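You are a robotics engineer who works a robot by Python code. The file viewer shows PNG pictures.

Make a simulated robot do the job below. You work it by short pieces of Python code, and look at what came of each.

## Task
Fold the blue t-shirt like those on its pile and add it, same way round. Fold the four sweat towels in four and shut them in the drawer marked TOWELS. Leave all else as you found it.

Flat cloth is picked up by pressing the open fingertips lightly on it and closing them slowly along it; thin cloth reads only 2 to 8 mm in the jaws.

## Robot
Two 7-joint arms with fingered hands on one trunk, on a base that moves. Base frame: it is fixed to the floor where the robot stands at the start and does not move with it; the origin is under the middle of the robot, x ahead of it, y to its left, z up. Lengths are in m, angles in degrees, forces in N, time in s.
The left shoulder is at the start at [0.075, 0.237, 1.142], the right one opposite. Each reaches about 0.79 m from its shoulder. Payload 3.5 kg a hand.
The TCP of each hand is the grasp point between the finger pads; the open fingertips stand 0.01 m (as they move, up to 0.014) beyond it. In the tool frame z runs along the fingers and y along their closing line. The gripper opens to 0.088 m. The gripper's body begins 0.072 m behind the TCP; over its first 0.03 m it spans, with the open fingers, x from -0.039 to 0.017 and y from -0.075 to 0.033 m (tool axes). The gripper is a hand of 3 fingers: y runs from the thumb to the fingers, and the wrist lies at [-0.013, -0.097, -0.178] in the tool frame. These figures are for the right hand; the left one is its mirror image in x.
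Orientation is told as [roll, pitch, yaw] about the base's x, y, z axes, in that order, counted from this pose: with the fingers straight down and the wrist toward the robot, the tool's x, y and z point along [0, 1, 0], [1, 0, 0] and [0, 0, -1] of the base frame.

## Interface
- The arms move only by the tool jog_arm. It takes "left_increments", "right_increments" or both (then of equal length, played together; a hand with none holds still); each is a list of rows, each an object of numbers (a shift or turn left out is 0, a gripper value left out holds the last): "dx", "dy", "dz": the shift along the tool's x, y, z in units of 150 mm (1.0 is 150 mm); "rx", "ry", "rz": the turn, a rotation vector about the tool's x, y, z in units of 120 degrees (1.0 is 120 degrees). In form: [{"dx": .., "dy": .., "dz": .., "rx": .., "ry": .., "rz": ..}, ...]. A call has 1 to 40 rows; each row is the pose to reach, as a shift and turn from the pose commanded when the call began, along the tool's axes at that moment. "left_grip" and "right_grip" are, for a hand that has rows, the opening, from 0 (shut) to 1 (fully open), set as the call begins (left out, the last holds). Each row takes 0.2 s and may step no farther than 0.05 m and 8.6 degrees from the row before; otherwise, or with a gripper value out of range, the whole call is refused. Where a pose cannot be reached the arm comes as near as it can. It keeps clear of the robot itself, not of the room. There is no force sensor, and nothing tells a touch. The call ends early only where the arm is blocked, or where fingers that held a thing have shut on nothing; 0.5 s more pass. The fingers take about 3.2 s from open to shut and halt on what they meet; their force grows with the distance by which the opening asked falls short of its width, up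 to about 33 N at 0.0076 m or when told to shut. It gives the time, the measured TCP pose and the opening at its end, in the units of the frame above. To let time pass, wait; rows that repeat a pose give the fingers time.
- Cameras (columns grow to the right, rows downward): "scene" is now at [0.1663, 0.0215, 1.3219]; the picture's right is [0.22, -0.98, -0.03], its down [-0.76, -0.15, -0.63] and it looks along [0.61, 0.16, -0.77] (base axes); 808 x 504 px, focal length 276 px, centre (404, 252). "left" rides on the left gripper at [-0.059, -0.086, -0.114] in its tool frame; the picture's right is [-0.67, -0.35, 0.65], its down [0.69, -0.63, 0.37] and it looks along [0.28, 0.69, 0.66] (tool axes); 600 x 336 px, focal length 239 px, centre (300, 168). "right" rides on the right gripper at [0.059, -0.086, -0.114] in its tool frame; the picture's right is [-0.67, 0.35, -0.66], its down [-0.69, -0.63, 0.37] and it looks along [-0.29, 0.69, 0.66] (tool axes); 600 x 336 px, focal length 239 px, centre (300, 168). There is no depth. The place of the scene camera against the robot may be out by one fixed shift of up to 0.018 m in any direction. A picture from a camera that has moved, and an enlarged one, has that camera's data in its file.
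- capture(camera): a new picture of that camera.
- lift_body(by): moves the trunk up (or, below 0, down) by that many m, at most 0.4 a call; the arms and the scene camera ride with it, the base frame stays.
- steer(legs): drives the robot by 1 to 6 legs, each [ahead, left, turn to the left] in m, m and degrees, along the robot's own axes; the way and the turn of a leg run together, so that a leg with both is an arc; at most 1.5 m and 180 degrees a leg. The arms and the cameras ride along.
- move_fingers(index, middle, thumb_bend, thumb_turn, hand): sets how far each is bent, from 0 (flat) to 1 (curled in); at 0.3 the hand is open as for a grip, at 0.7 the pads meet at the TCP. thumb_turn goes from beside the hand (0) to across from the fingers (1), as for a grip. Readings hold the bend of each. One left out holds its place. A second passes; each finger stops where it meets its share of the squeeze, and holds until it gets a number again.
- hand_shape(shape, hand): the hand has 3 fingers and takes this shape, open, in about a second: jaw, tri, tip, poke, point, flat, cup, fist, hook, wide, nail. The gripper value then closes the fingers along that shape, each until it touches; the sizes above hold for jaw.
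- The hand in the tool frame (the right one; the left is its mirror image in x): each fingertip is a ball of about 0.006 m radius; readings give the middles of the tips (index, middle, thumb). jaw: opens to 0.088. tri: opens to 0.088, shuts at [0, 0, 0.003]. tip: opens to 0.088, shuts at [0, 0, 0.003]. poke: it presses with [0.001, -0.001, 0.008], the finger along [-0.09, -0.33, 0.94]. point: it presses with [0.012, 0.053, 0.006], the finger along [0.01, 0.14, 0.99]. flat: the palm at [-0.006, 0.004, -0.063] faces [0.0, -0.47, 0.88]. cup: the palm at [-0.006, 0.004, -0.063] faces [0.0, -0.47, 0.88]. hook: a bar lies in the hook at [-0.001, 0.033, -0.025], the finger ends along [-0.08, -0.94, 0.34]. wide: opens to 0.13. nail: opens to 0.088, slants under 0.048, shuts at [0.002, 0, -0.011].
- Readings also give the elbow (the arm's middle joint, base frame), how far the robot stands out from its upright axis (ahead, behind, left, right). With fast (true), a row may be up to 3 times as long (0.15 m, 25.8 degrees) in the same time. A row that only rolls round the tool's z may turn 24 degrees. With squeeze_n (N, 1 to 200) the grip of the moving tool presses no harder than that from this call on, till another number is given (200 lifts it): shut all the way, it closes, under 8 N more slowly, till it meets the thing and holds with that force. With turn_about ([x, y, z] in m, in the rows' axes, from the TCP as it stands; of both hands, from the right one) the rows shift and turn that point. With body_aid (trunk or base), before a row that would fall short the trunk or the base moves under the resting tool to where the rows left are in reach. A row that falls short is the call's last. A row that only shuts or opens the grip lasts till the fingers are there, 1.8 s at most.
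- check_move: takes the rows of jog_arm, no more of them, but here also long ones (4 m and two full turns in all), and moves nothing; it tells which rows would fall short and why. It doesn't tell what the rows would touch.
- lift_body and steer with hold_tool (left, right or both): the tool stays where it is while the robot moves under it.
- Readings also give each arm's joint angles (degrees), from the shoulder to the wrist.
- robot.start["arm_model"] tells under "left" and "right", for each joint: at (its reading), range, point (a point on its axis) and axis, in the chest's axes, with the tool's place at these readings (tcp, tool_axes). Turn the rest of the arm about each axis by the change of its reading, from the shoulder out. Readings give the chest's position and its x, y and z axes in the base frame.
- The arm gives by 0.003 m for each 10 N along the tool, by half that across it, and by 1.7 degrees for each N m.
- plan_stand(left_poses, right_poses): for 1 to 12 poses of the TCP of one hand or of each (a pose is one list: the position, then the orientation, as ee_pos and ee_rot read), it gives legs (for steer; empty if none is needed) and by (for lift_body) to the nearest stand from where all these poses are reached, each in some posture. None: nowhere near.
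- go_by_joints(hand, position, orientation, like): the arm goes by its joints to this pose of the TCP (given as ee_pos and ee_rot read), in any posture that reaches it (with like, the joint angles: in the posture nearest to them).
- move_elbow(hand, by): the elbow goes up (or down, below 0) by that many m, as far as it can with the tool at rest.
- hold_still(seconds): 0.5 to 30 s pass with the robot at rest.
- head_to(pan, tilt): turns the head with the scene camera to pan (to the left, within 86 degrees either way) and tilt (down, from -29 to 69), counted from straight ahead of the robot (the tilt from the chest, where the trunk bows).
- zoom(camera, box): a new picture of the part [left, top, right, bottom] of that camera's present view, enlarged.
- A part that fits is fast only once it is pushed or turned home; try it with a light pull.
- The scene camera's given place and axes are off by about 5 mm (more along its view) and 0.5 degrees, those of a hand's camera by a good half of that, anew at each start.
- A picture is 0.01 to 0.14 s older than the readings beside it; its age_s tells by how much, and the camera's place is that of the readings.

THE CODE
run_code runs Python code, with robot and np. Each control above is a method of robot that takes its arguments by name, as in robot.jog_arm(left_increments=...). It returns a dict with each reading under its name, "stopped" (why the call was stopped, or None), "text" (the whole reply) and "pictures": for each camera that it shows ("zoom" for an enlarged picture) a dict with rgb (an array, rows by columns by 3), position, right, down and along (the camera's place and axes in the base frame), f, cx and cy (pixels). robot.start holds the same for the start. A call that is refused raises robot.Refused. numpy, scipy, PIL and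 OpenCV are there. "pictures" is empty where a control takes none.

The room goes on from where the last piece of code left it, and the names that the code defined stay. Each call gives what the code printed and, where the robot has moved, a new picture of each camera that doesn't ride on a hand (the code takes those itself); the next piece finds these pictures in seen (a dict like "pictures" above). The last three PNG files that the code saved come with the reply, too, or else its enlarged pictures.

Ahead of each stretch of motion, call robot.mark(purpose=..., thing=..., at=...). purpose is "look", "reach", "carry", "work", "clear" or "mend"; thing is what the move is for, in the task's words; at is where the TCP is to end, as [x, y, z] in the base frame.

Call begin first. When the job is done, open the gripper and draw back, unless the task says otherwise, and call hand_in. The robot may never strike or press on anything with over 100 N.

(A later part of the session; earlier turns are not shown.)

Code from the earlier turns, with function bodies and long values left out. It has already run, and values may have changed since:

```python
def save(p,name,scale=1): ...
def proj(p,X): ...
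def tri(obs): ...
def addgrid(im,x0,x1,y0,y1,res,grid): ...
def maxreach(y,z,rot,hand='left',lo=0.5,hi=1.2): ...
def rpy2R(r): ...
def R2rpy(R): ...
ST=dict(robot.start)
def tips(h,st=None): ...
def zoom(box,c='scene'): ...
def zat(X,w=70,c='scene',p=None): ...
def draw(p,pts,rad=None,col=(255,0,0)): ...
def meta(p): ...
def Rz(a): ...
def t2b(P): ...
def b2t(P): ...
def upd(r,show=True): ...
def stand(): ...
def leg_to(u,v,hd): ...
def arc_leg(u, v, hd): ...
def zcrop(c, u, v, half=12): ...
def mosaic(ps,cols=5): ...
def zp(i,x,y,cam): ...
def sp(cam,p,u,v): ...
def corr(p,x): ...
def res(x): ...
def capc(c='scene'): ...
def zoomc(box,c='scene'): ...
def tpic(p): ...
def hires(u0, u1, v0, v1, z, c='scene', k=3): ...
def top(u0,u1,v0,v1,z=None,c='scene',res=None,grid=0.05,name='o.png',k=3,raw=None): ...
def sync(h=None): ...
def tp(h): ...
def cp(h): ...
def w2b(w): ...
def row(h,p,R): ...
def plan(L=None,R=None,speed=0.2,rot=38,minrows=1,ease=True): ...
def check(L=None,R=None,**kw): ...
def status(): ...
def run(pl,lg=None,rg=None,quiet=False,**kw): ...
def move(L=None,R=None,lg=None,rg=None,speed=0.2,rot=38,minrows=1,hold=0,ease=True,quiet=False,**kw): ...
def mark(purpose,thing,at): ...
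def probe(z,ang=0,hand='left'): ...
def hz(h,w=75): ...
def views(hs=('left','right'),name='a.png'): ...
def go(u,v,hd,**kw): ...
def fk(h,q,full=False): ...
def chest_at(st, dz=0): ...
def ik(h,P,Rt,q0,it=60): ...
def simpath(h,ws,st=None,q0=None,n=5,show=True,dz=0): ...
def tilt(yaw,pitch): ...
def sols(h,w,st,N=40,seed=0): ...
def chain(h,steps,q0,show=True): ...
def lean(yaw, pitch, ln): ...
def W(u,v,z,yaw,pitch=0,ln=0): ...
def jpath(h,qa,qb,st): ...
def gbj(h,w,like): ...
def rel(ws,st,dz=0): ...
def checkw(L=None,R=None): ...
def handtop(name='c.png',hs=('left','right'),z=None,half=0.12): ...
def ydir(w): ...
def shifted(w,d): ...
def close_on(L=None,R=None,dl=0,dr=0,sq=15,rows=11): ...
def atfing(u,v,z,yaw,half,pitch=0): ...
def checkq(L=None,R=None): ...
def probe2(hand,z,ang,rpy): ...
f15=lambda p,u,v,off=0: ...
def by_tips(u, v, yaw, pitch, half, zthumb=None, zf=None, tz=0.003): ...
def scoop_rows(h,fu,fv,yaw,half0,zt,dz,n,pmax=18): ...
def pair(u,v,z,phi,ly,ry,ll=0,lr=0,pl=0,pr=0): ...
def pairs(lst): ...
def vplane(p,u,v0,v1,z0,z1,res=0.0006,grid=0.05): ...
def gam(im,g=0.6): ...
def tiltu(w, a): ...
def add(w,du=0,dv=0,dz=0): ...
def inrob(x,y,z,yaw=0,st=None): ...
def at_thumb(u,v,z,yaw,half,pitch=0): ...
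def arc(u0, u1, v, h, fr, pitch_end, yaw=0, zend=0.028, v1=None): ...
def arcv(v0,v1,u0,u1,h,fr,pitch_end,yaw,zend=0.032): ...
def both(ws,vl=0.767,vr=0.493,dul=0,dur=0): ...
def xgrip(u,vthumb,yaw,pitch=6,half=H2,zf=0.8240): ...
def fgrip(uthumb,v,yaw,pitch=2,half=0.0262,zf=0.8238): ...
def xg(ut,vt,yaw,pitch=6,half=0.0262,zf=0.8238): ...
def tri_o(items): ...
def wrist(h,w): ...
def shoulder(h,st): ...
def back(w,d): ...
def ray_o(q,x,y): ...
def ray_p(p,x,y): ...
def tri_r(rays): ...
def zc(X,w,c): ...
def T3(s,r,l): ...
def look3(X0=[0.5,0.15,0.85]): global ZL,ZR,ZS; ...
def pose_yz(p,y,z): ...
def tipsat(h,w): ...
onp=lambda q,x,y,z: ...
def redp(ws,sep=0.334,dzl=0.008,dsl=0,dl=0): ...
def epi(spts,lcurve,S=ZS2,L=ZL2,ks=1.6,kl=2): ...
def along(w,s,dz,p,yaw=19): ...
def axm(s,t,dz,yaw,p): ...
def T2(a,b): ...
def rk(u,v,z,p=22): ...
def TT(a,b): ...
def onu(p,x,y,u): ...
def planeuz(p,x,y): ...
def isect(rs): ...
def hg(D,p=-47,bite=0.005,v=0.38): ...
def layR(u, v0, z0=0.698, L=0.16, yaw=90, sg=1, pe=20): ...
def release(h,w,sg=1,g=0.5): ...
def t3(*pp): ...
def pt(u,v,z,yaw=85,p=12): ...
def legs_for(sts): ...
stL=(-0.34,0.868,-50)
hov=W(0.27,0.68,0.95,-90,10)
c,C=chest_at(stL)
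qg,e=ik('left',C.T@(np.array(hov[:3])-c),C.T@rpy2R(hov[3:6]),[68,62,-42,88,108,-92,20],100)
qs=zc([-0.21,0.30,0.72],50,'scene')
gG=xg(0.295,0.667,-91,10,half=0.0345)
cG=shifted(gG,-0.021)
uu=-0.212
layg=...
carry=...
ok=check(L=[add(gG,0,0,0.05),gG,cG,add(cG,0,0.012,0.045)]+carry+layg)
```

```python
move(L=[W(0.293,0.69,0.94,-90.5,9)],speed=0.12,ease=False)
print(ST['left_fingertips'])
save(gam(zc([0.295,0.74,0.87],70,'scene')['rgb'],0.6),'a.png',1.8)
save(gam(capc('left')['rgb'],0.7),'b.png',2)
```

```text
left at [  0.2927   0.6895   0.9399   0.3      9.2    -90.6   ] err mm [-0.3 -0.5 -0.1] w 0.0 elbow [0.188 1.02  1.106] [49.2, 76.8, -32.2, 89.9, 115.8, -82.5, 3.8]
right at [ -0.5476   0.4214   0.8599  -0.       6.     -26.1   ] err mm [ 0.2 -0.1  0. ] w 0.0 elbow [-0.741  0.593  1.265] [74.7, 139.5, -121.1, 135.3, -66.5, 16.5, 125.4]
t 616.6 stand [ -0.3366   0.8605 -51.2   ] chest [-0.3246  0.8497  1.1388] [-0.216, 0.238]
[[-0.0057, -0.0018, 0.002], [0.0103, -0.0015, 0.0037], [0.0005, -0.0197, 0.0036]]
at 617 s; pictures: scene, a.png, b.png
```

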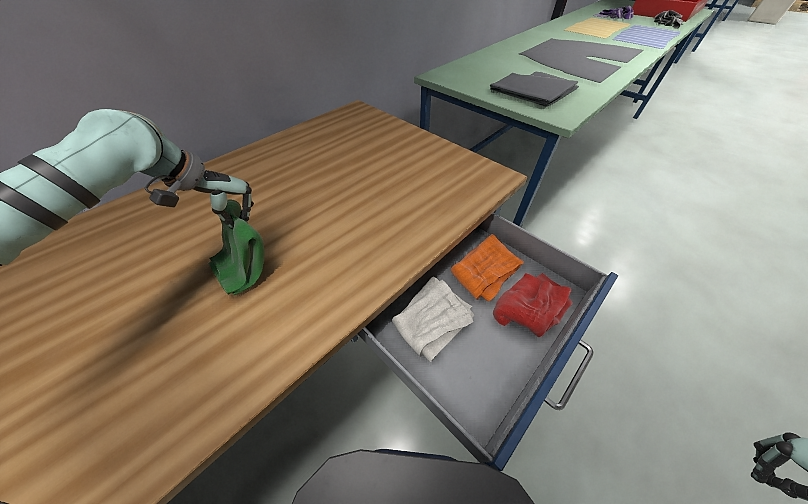

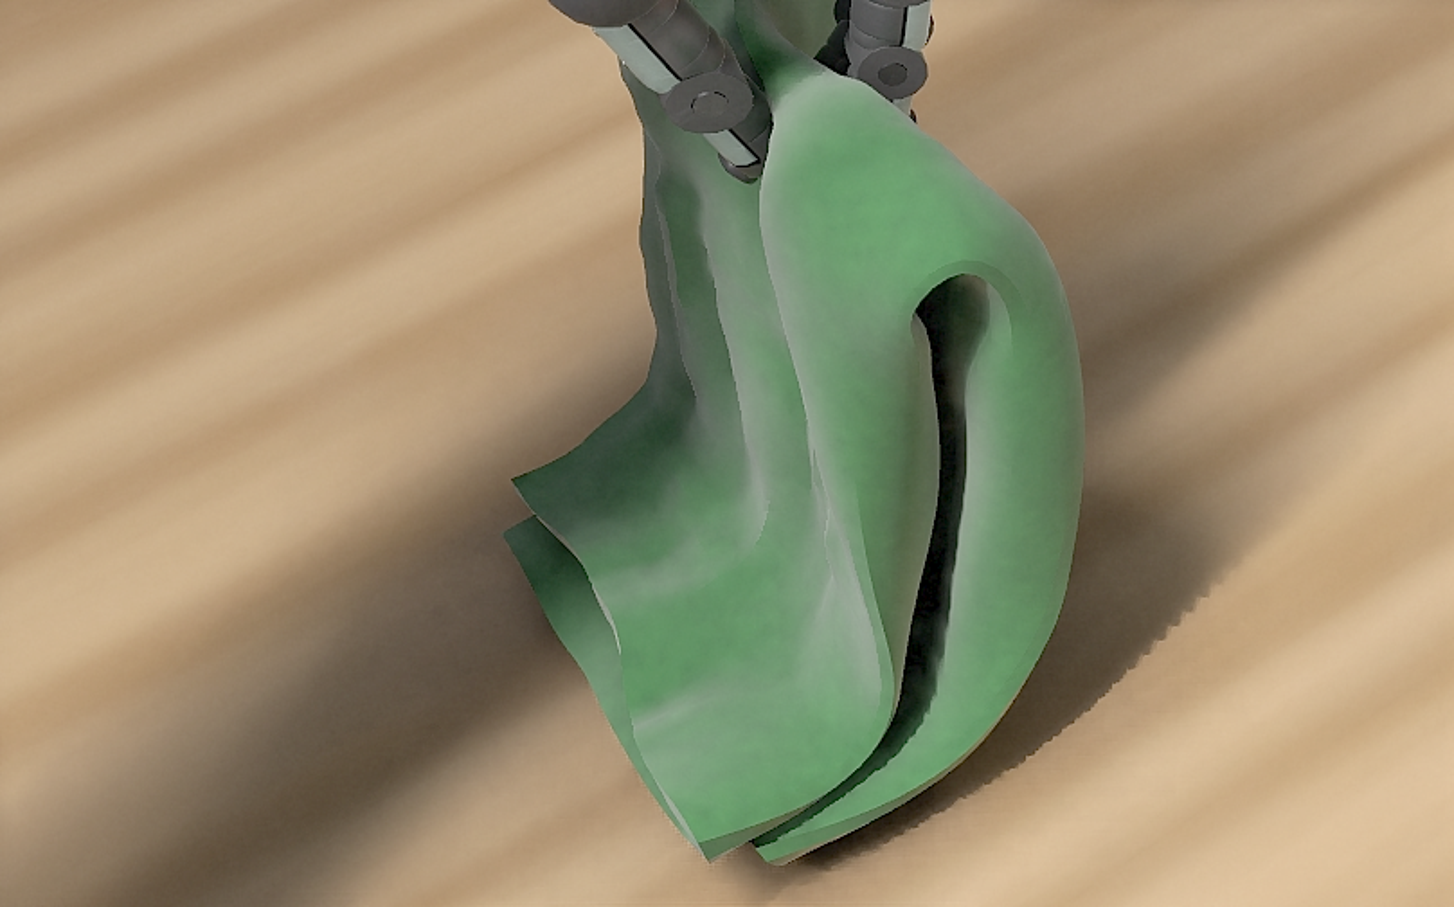

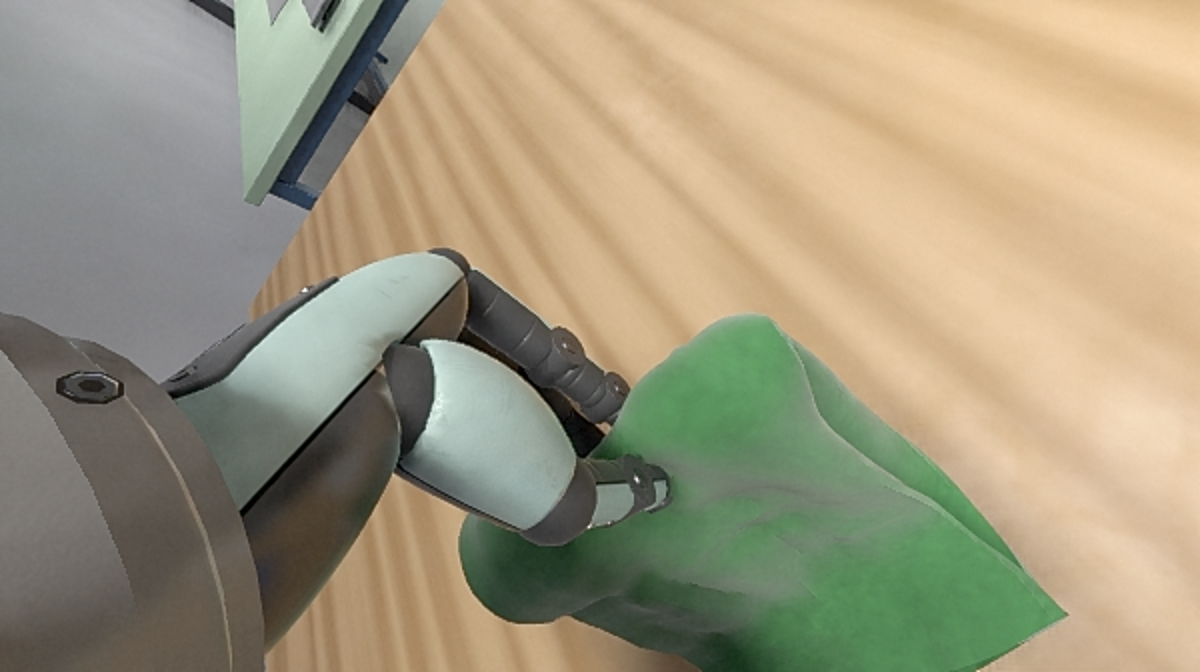

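```python
carry=[W(0.27,0.715,1.005,-90,8),W(0.03,0.675,1.02,-90,8),W(-0.16,0.64,0.995,-90,9),W(-0.205,0.635,0.955,-90,10)]
ok=check(L=carry+layg)
if ok:
    move(L=carry,speed=0.17)
    print(ST['left_fingertips'])
    qs=zc([-0.205,0.62,0.86],120,'scene'); save(gam(qs['rgb'],0.65),'a.png',2)
    pl=tpic(capc('left')); save(gam(pl['rgb'],0.7),'b.png',2)
    pr=tpic(capc('right')); save(gam(pr['rgb'],0.7),'c.png',2)
```

```text
24 rows: every row is in reach
left at [ -0.2059   0.6347   0.9538  -0.1      9.8    -89.9   ] err mm [-0.9 -0.3 -1.2] w 0.0 elbow [0.093 0.723 1.13 ] [92.4, 25.6, -71.2, 138.3, 99.0, -115.1, 128.2]
right at [ -0.5486   0.4213   0.8594  -0.       6.     -26.1   ] err mm [-0.8 -0.2 -0.5] w 0.0 elbow [-0.741  0.594  1.266] [74.5, 139.7, -120.8, 135.5, -66.6, 16.5, 125.6]
t 621.1 stand [ -0.3366   0.8605 -51.2   ] chest [-0.326   0.8488  1.1382] [-0.216, 0.238]
[[-0.0057, -0.0018, 0.002], [0.0103, -0.0015, 0.0037], [0.0005, -0.0197, 0.0036]]
at 623 s; pictures: scene, a.png, b.png, c.png
```

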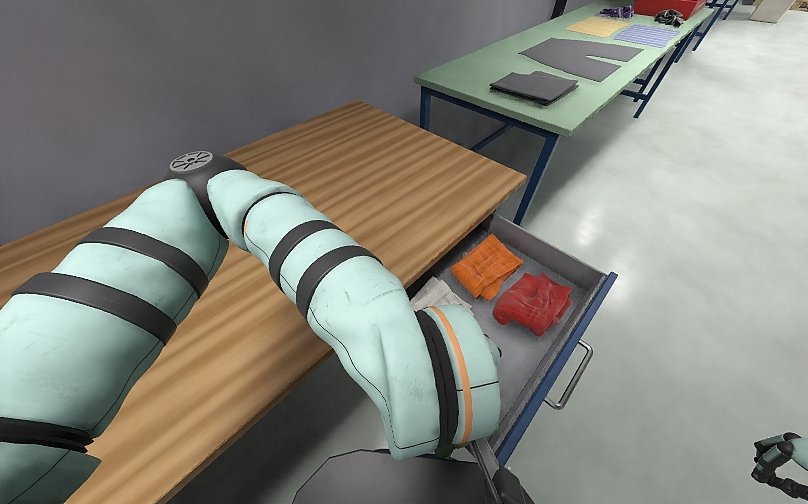

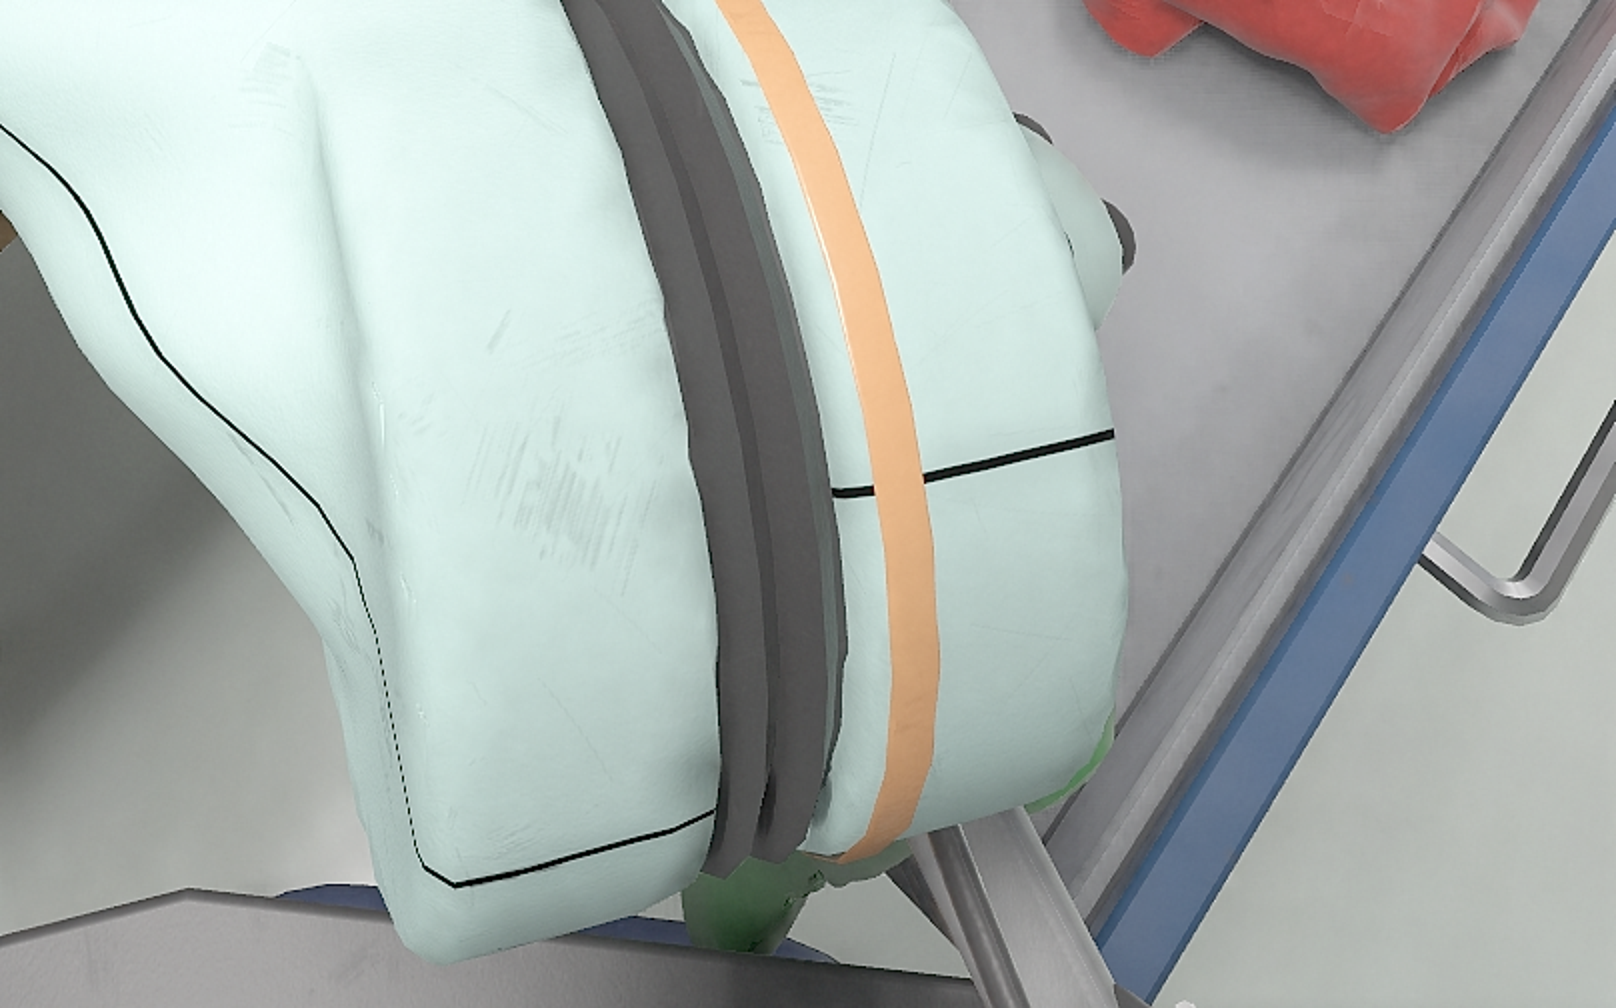

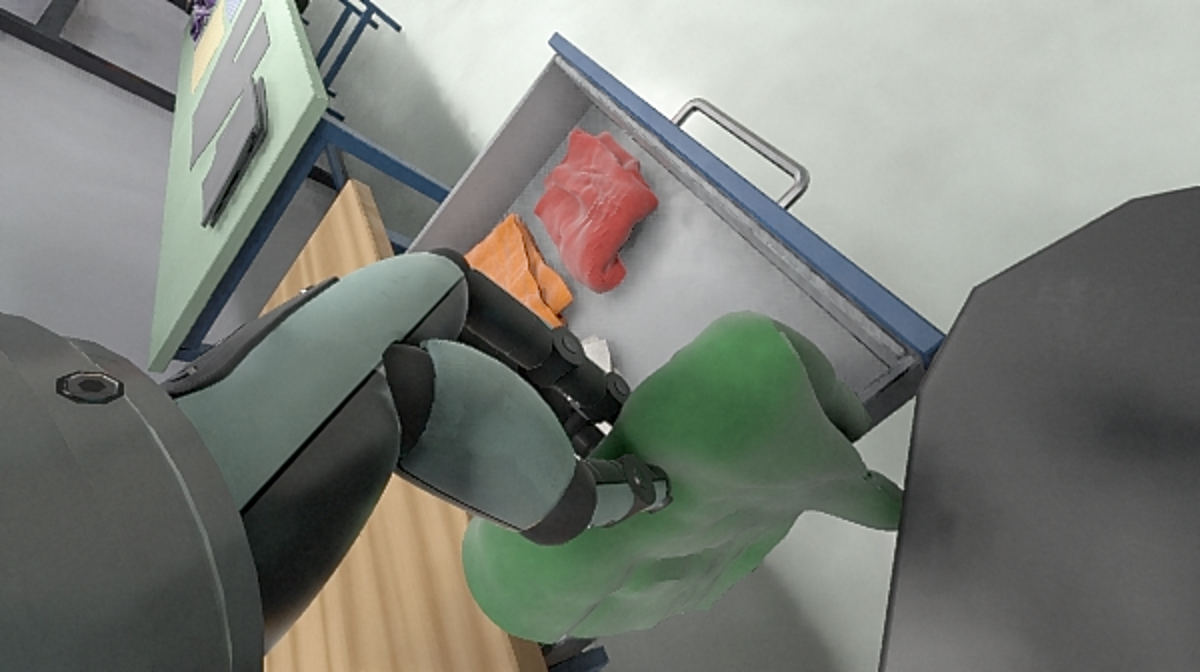

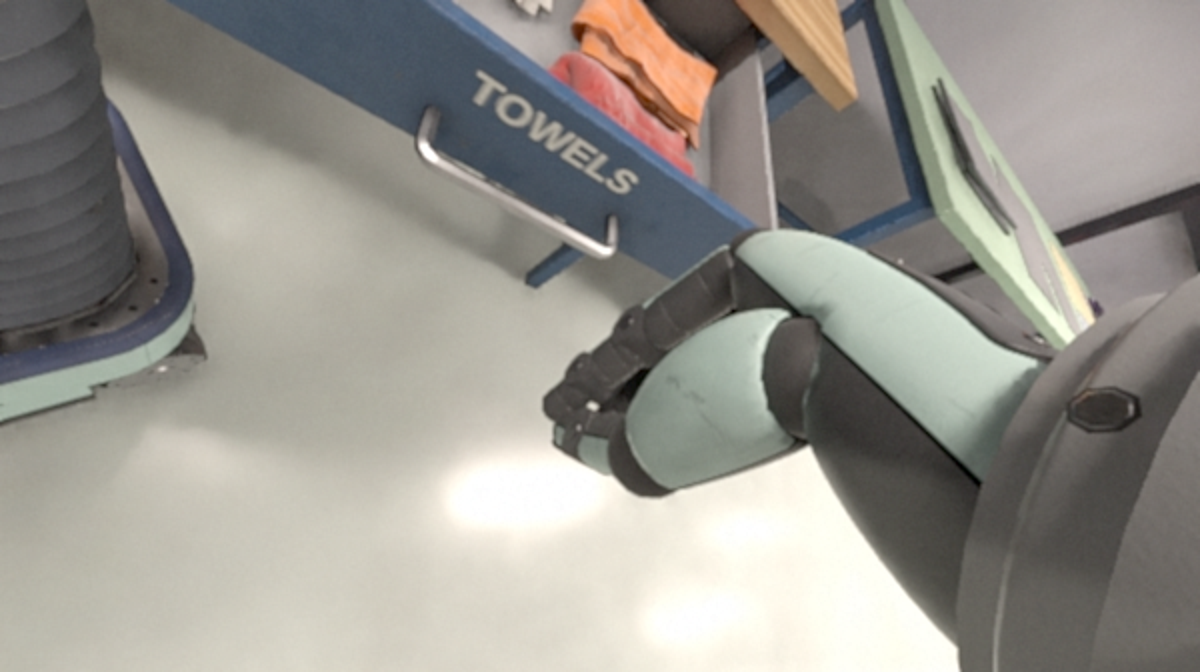

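```python
uu=-0.208
layg=[W(uu,0.648,0.92,-90,12),W(uu,0.615,0.893,-90,14),W(uu,0.555,0.85,-90,16),W(uu,0.50,0.795,-90,17),W(uu,0.46,0.745,-90,17),W(uu,0.44,0.717,-90,15)]
ok=check(L=layg)
if ok:
    move(L=layg[:4],speed=0.11)
    qs=zc([-0.205,0.56,0.76],100,'scene'); save(gam(qs['rgb'],0.65),'a.png',1.7)
    pl=tpic(capc('left')); save(gam(pl['rgb'],0.7),'b.png',2)
```

```text
10 rows: every row is in reach
left at [ -0.2086   0.4999   0.7942   0.1     16.9    -90.2   ] err mm [-0.6 -0.1 -0.8] w 0.0 elbow [0.03  0.721 1.006] [72.9, 9.3, -76.1, 93.1, 74.3, -95.2, 87.1]
right at [ -0.5487   0.4209   0.8595  -0.       6.     -26.1   ] err mm [-0.9 -0.6 -0.4] w 0.0 elbow [-0.741  0.594  1.266] [74.4, 139.6, -120.8, 135.5, -66.7, 16.4, 125.6]
t 625.7 stand [ -0.3366   0.8605 -51.2   ] chest [-0.3263  0.8482  1.1386] [-0.216, 0.238]
at 626 s; pictures: scene, a.png, b.png
```

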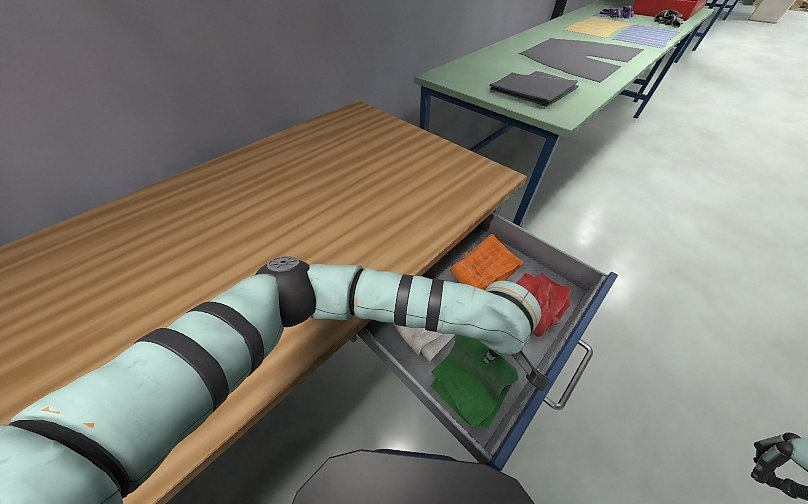

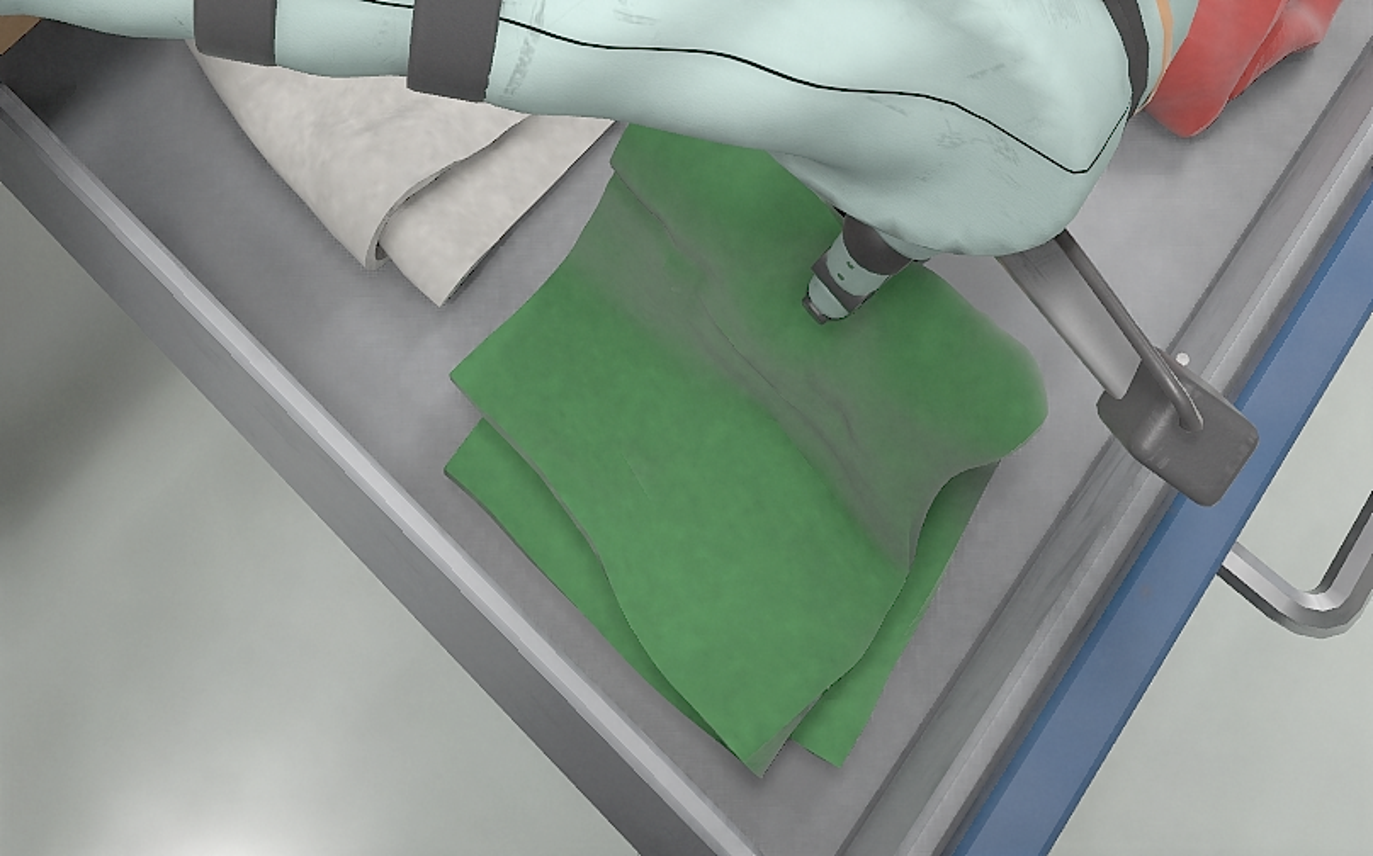

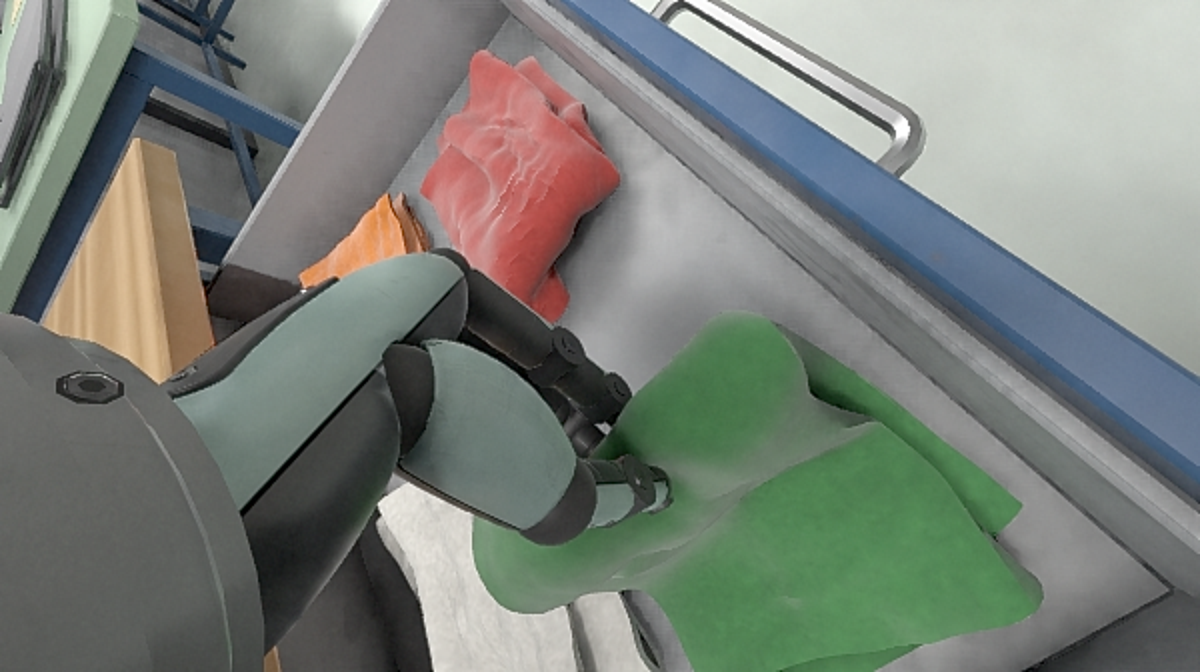

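```python
move(L=layg[4:],speed=0.1,quiet=True)
w=layg[-1]; w1=add(w,0,-0.012,0.004)
mark('clear','green sweat towel',[0.05,0.70,0.95])
move(L=[w1],lg=0.4,minrows=7,ease=False,quiet=True)
save(gam(capc('left')['rgb'],0.7),'b.png',2)
ws=[add(w1,0,-0.004,0.06),W(-0.15,0.47,0.87,-85,10),W(0.06,0.68,0.96,-68,5)]
ok=check(L=ws)
if ok: move(L=ws,speed=0.24)
top(-0.33,0.07,0.12,0.68,z=0.712,name='o.png')
save(gam(zc([-0.15,0.40,0.72],120,'scene')['rgb'],0.75),'a.png',2)
```

```text
14 rows: every row is in reach
left at [  0.0596   0.6795   0.9594  -0.2      4.9    -68.2   ] err mm [-0.4 -0.5 -0.6] w 0.0357 elbow [0.19  1.003 1.192] [80.3, 85.1, -70.1, 143.4, 84.3, -77.8, 90.4]
right at [ -0.5481   0.4209   0.8596  -0.       6.     -26.1   ] err mm [-0.3 -0.6 -0.3] w 0.0 elbow [-0.741  0.593  1.265] [74.7, 139.4, -121.0, 135.2, -66.5, 16.4, 125.5]
t 632.5 stand [ -0.3366   0.8605 -51.2   ] chest [-0.3255  0.8496  1.1388] [-0.216, 0.238]
at 632 s; pictures: scene, b.png, o.png, a.png
```

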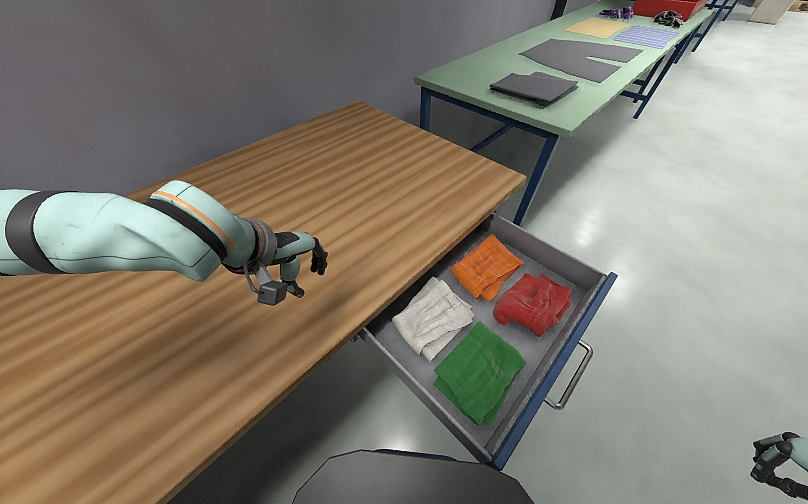

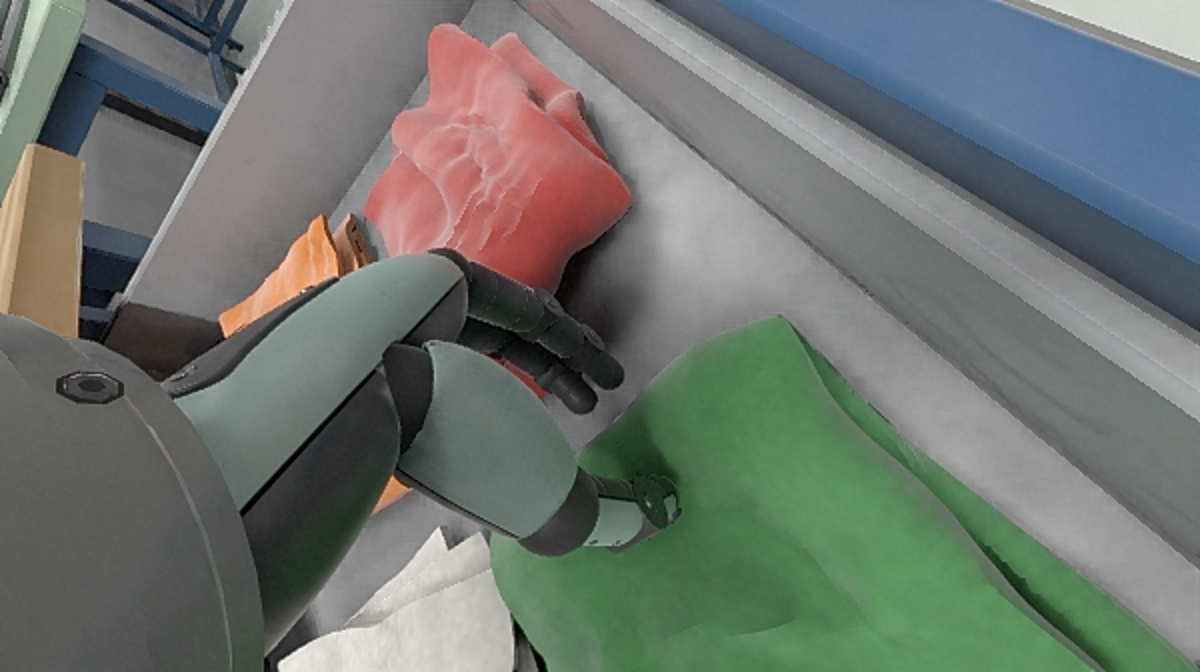

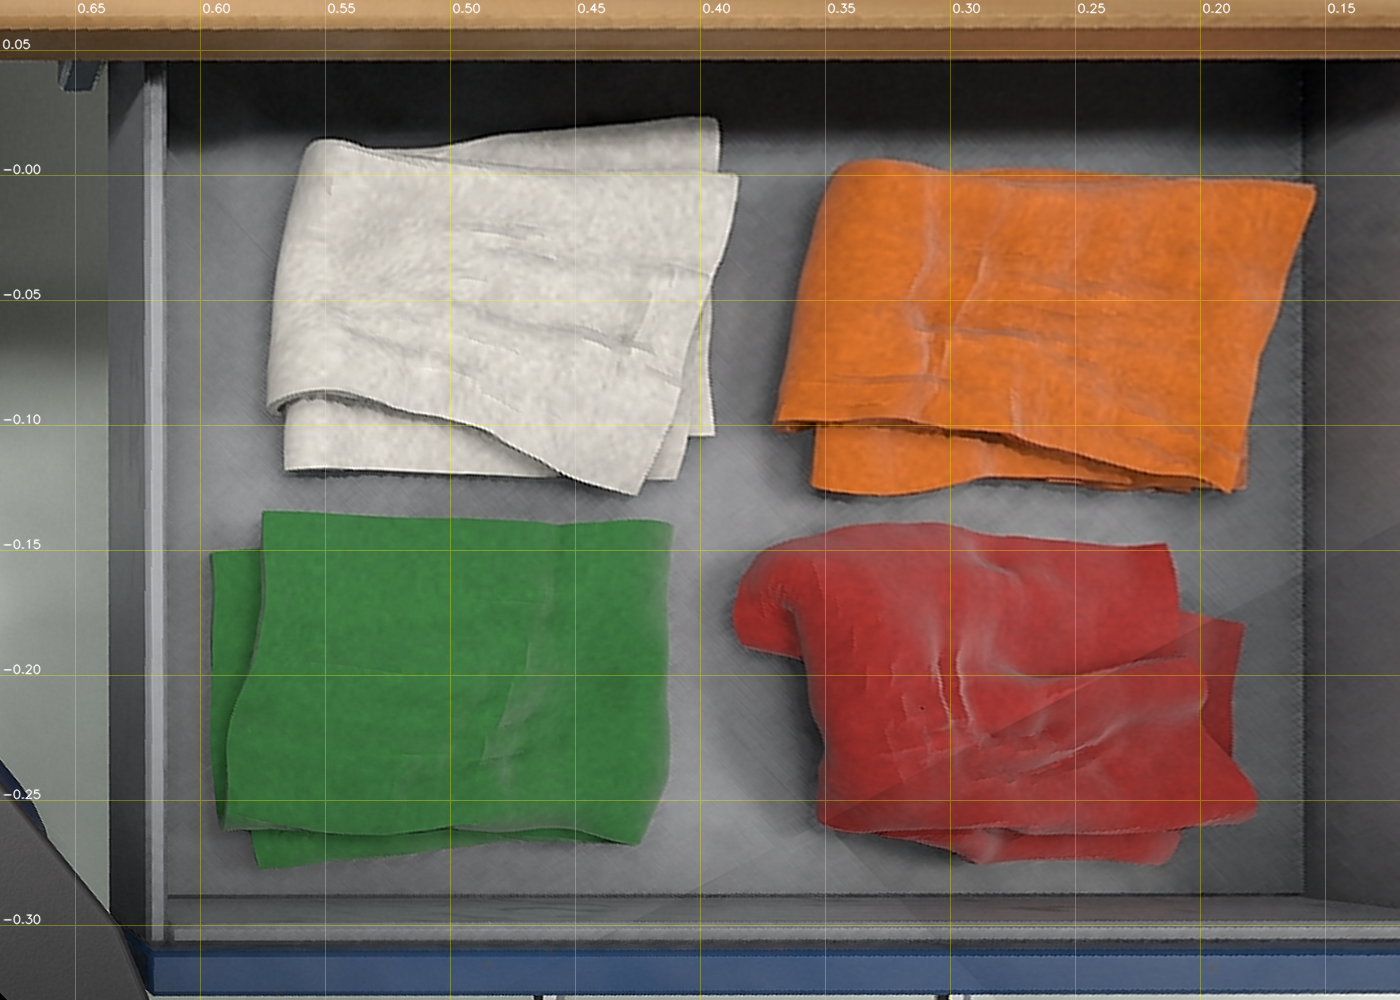

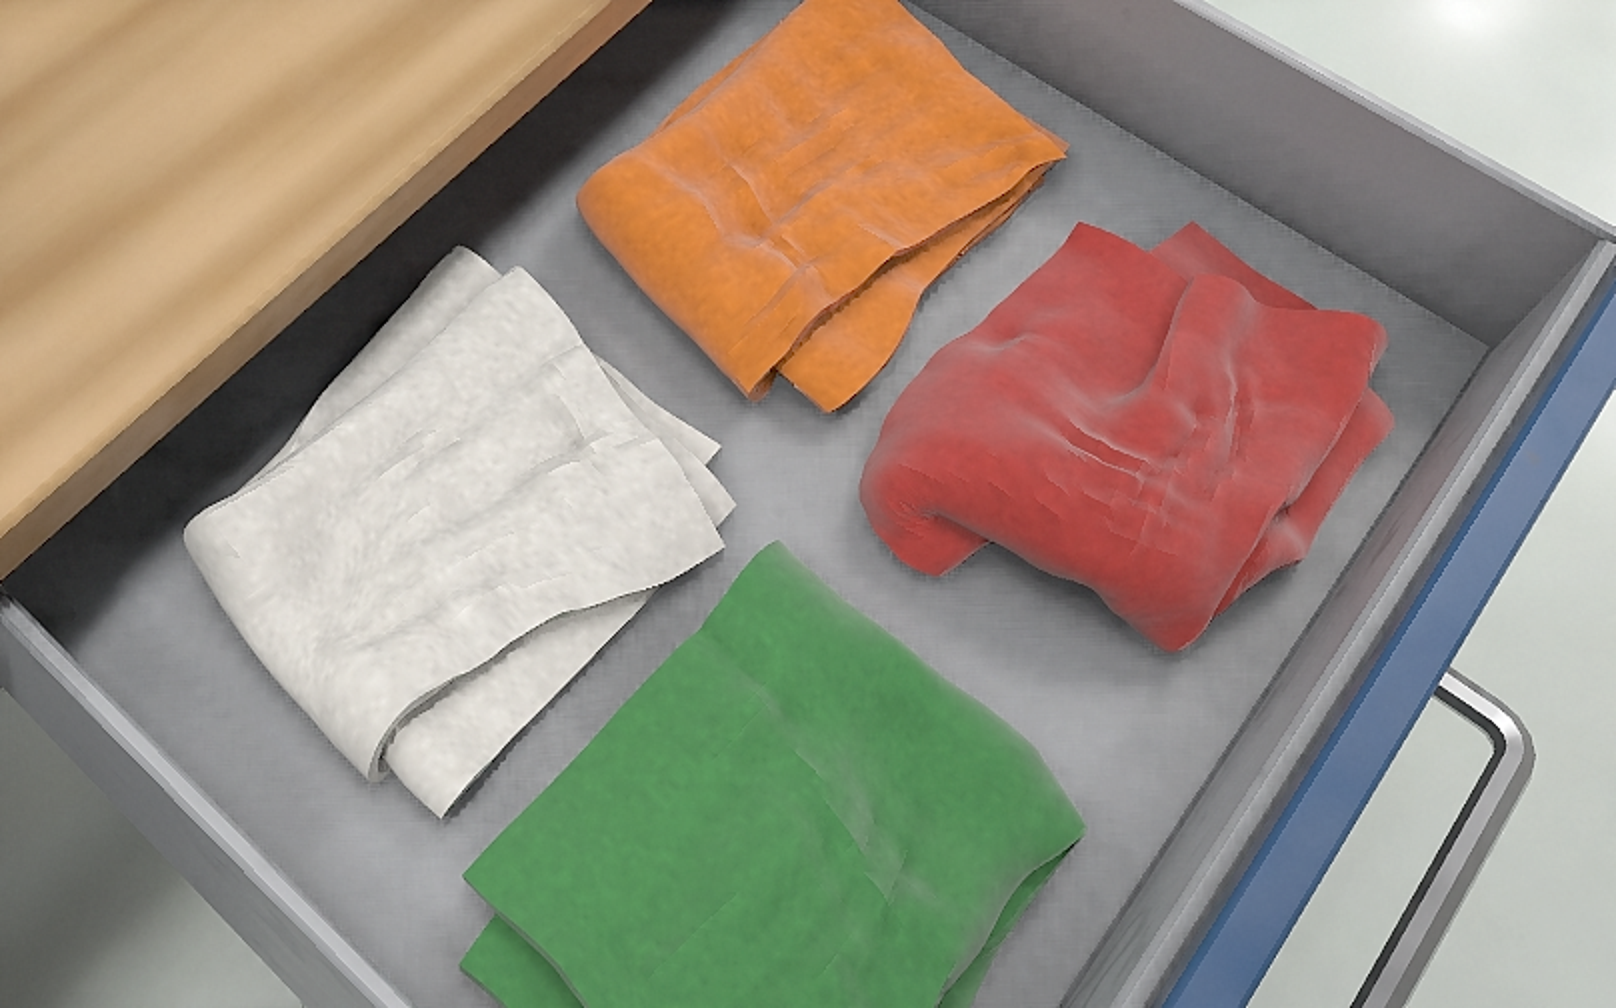

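```python
ZD=0.694
gC=fgrip(-0.213,0.202,-15,2,0.0262,ZD+0.002)
cC=shifted(gC,-0.018)
app=[W(-0.33,0.30,0.88,-20,0),add(gC,-0.005,0.01,0.10),add(gC,0,0,0.035)]
up=[add(cC,0,0.015,0.06),W(-0.205,0.26,0.90,-15,0),W(-0.205,0.29,1.05,-20,-10),W(-0.19,0.32,1.22,-25,-25),W(0.0,0.50,1.27,-35,-30)]
print(np.round(gC,4)); print(checkq(R=app+[gC,cC]+up)); check(R=app+[gC,cC]+up)
q,e=simpath('right',app+[gC,cC]+up)
```

```text
[ -0.1876   0.1952   0.7006   0.       2.     -15.    ]
right hand would fall short: row 2, 3, 4, 5, 6, 7, 10 (row 2: joint 1, 2 at its end (1 is at the shoulder); short by 0.103 m 
36 rows: right hand would fall short: row 10, 11, 12, 13, 14, 15, 16, 17, 18, 19, 20, 29, 30, 31, 32, 33, 34, 35, 36 (row 10: joint 1, 2 at its end (1 is at the shoulder); short by 0.03 m and 1.0 degrees; another posture of the arm reaches the last pose; with body_aid the robot looks for a place from which the rows are in reach)
r [ -0.33   0.3    0.88   0.     0.   -20.  ] [ 119.   95. -144.  115.  -79.   12.  169.] err 0.008 elbow [-0.62  0.41  1.25]
r [ -0.193   0.205   0.801   0.      2.    -15.   ] [  85.   63. -107.   73.  -58.   24.  142.] err 0.000 elbow [-0.48  0.35  1.14]
r [ -0.188   0.195   0.736   0.      2.    -15.   ] [ 74.  54. -99.  58. -54.  26. 130.] err 0.000 elbow [-0.46  0.36  1.08]
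r [ -0.188   0.195   0.701   0.      2.    -15.   ] [ 68.  49. -94.  50. -52.  28. 123.] err 0.000 elbow [-0.44  0.37  1.05]
r [ -0.205   0.2     0.701   0.      2.    -15.   ] [ 68.  53. -95.  55. -52.  25. 124.] err 0.000 elbow [-0.46  0.37  1.06]
r [ -0.205   0.215   0.761   0.      2.    -15.   ] [  80.   61. -106.   72.  -56.   20.  140.] err 0.000 elbow [-0.48  0.36  1.12]
r [ -0.205   0.26    0.9     0.      0.    -15.   ] [ 111.   74. -128.   98.  -66.   17.  164.] err 0.000 elbow [-0.51  0.37  1.25]
r [ -0.205   0.29    1.05    0.    -10.    -20.   ] [ 143.   84. -144.  110.  -62.   21.  169.] err 0.010 elbow [-0.57  0.42  1.32]
r [ -0.19   0.32   1.22   0.   -25.   -25.  ] [ 166.   88. -144.  107.  -59.   32.  169.] err 0.033 elbow [-0.61  0.46  1.34]
r [  0.     0.5    1.27   0.   -30.   -35.  ] [ 167.   45. -122.  108.   91.  -48.  106.] err 0.000 elbow [-0.43  0.55  1.45]
at 632 s; pictures: scene
```

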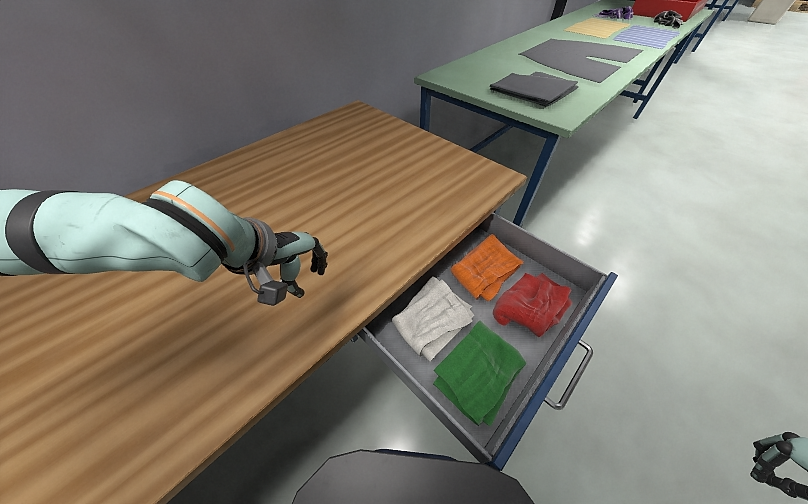

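```python
hov=W(-0.215,0.235,0.90,-15,0)
c,C=chest_at(stand())
qg,e=ik('right',C.T@(np.array(hov[:3])-c),C.T@rpy2R(hov[3:6]),[65,55,-45,80,90,-70,20],100); print(qg.round(),e)
jpath('right',ST['right_joint angles'],qg,stand())
q,e=simpath('right',app[1:]+[gC,cC]+up,q0=qg)
```

```text
[ 50.  69. -39.  93. 100. -65.  10.] 7.633395122187154e-05
0.0 [-0.55  0.42  0.86] cam [-0.59  0.51  0.98] wrist [-0.63  0.45  1.05]
0.12 [-0.51  0.34  0.88] cam [-0.56  0.45  0.98] wrist [-0.6   0.4   1.05]
0.25 [-0.46  0.27  0.9 ] cam [-0.52  0.39  0.98] wrist [-0.56  0.36  1.06]
0.38 [-0.41  0.21  0.92] cam [-0.47  0.34  0.98] wrist [-0.51  0.32  1.06]
0.5 [-0.37  0.17  0.93] cam [-0.42  0.31  0.98] wrist [-0.46  0.3   1.06]
0.62 [-0.33  0.15  0.93] cam [-0.37  0.29  0.98] wrist [-0.41  0.28  1.07]
0.75 [-0.29  0.16  0.92] cam [-0.33  0.29  0.99] wrist [-0.37  0.27  1.07]
0.88 [-0.25  0.19  0.9 ] cam [-0.3  0.3  1. ] wrist [-0.33  0.26  1.08]
1.0 [-0.22  0.23  0.9 ] cam [-0.28  0.31  1.01] wrist [-0.31  0.25  1.08]
r [ -0.193   0.205   0.801   0.      2.    -15.   ] [ 50.  55. -42.  72.  95. -59.  -4.] err 0.000 elbow [-0.51  0.38  1.02]
r [ -0.188   0.195   0.736   0.      2.    -15.   ] [ 50.  46. -42.  58.  95. -54. -17.] err 0.000 elbow [-0.48  0.39  0.99]
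r [ -0.188   0.195   0.701   0.      2.    -15.   ] [ 49.  41. -41.  50.  95. -51. -25.] err 0.000 elbow [-0.46  0.4   0.98]
r [ -0.205   0.2     0.701   0.      2.    -15.   ] [ 46.  44. -41.  55.  95. -50. -23.] err 0.000 elbow [-0.49  0.4   0.98]
r [ -0.205   0.215   0.761   0.      2.    -15.   ] [ 46.  53. -42.  72.  92. -55.  -7.] err 0.000 elbow [-0.52  0.39  1.  ]
r [ -0.205   0.26    0.9     0.      0.    -15.   ] [ 50.  69. -40.  98.  96. -64.  16.] err 0.000 elbow [-0.57  0.38  1.07]
r [ -0.205   0.29    1.05    0.    -10.    -20.   ] [ 57.  82. -32. 113. 101. -67.  34.] err 0.000 elbow [-0.6   0.38  1.14]
r [ -0.19   0.32   1.22   0.   -25.   -25.  ] [ 74.  86. -26. 115. 104. -73.  50.] err 0.000 elbow [-0.59  0.38  1.2 ]
r [  0.     0.5    1.27   0.   -30.   -35.  ] [ 116.   44.  -55.  108.   89. -108.  107.] err 0.000 elbow [-0.35  0.41  1.28]
at 632 s; pictures: none, as the robot has not moved
```

```python
status()
```

```text
left at [  0.0596   0.6795   0.9594  -0.2      4.9    -68.2   ] err mm [-0.4 -0.5 -0.6] w 0.0357 elbow [0.19  1.003 1.192] [80.3, 85.1, -70.1, 143.4, 84.3, -77.8, 90.4]
right at [ -0.5481   0.4209   0.8596  -0.       6.     -26.1   ] err mm [-0.3 -0.6 -0.3] w 0.0 elbow [-0.741  0.593  1.265] [74.7, 139.4, -121.0, 135.2, -66.5, 16.4, 125.5]
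t 632.5 stand [ -0.3366   0.8605 -51.2   ] chest [-0.3255  0.8496  1.1388] [-0.216, 0.238]
<lambda> (q, x, y, z)
at 632 s; pictures: none, as the robot has not moved
```

```python
q=capc('scene')
top(-0.35,0.15,0.10,0.70,z=0.715,name='o.png')
```

```text
at 632 s; pictures: o.png
```

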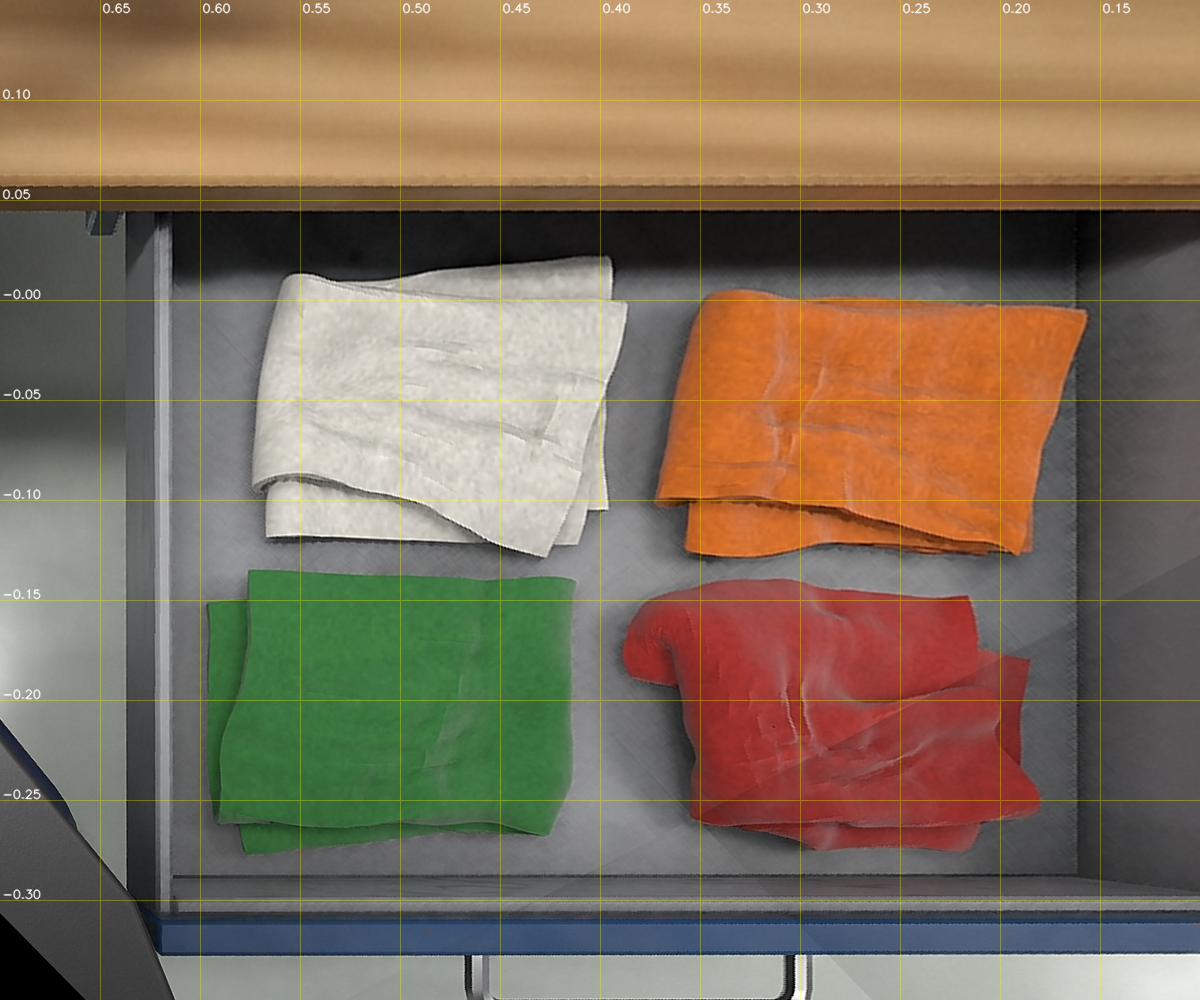

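```python
q=zc([-0.21,0.28,0.71],60,'scene'); save(gam(q['rgb']) if callable(gam) else q['rgb'],'a.png')
print('hov',np.round(hov,3),'qg',np.round(qg))
print('app',[np.round(a,3) for a in app]); print('gC',np.round(gC,3)); print('up',[np.round(a,3) for a in up])
print(globals().get('layg'))
```

```text
hov [ -0.215   0.235   0.9     0.      0.    -15.   ] qg [ 50.  69. -39.  93. 100. -65.  10.]
app [array([ -0.33,   0.3 ,   0.88,   0.  ,   0.  , -20.  ]), array([ -0.193,   0.205,   0.801,   0.   ,   2.   , -15.   ]), array([ -0.188,   0.195,   0.736,   0.   ,   2.   , -15.   ])]
gC [ -0.188   0.195   0.701   0.      2.    -15.   ]
up [array([ -0.205,   0.215,   0.761,   0.   ,   2.   , -15.   ]), array([ -0.205,   0.26 ,   0.9  ,   0.   ,   0.   , -15.   ]), array([ -0.205,   0.29 ,   1.05 ,   0.   , -10.   , -20.   ]), array([ -0.19,   0.32,   1.22,   0.  , -25.  , -25.  ]), array([  0.  ,   0.5 ,   1.27,   0.  , -30.  , -35.  ])]
[[-0.208, 0.648, 0.92, np.float64(0.0), np.float64(11.999999999999991), np.float64(-89.99999999999999)], [-0.208, 0.615, 0.893, np.float64(0.0), np.float64(14.000000000000007), np.float64(-89.99999999999999)], [-0.208, 0.555, 0.85, np.float64(0.0), np.float64(16.00000000000001), np.float64(-90.0)], [-0.208, 0.5, 0.795, np.float64(6.3611093629270335e-15), np.float64(17.0), np.float64(-90.0)], [-0.208, 0.46, 0.745, np.float64(6.3611093629270335e-15), np.float64(17.0), np.float64(-90.0)], [-0.208, 0.44, 0.717, np.float64(0.0), np.float64(15.000000000000009), np.float64(-89.99999999999999)]]
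at 632 s; pictures: a.png
```

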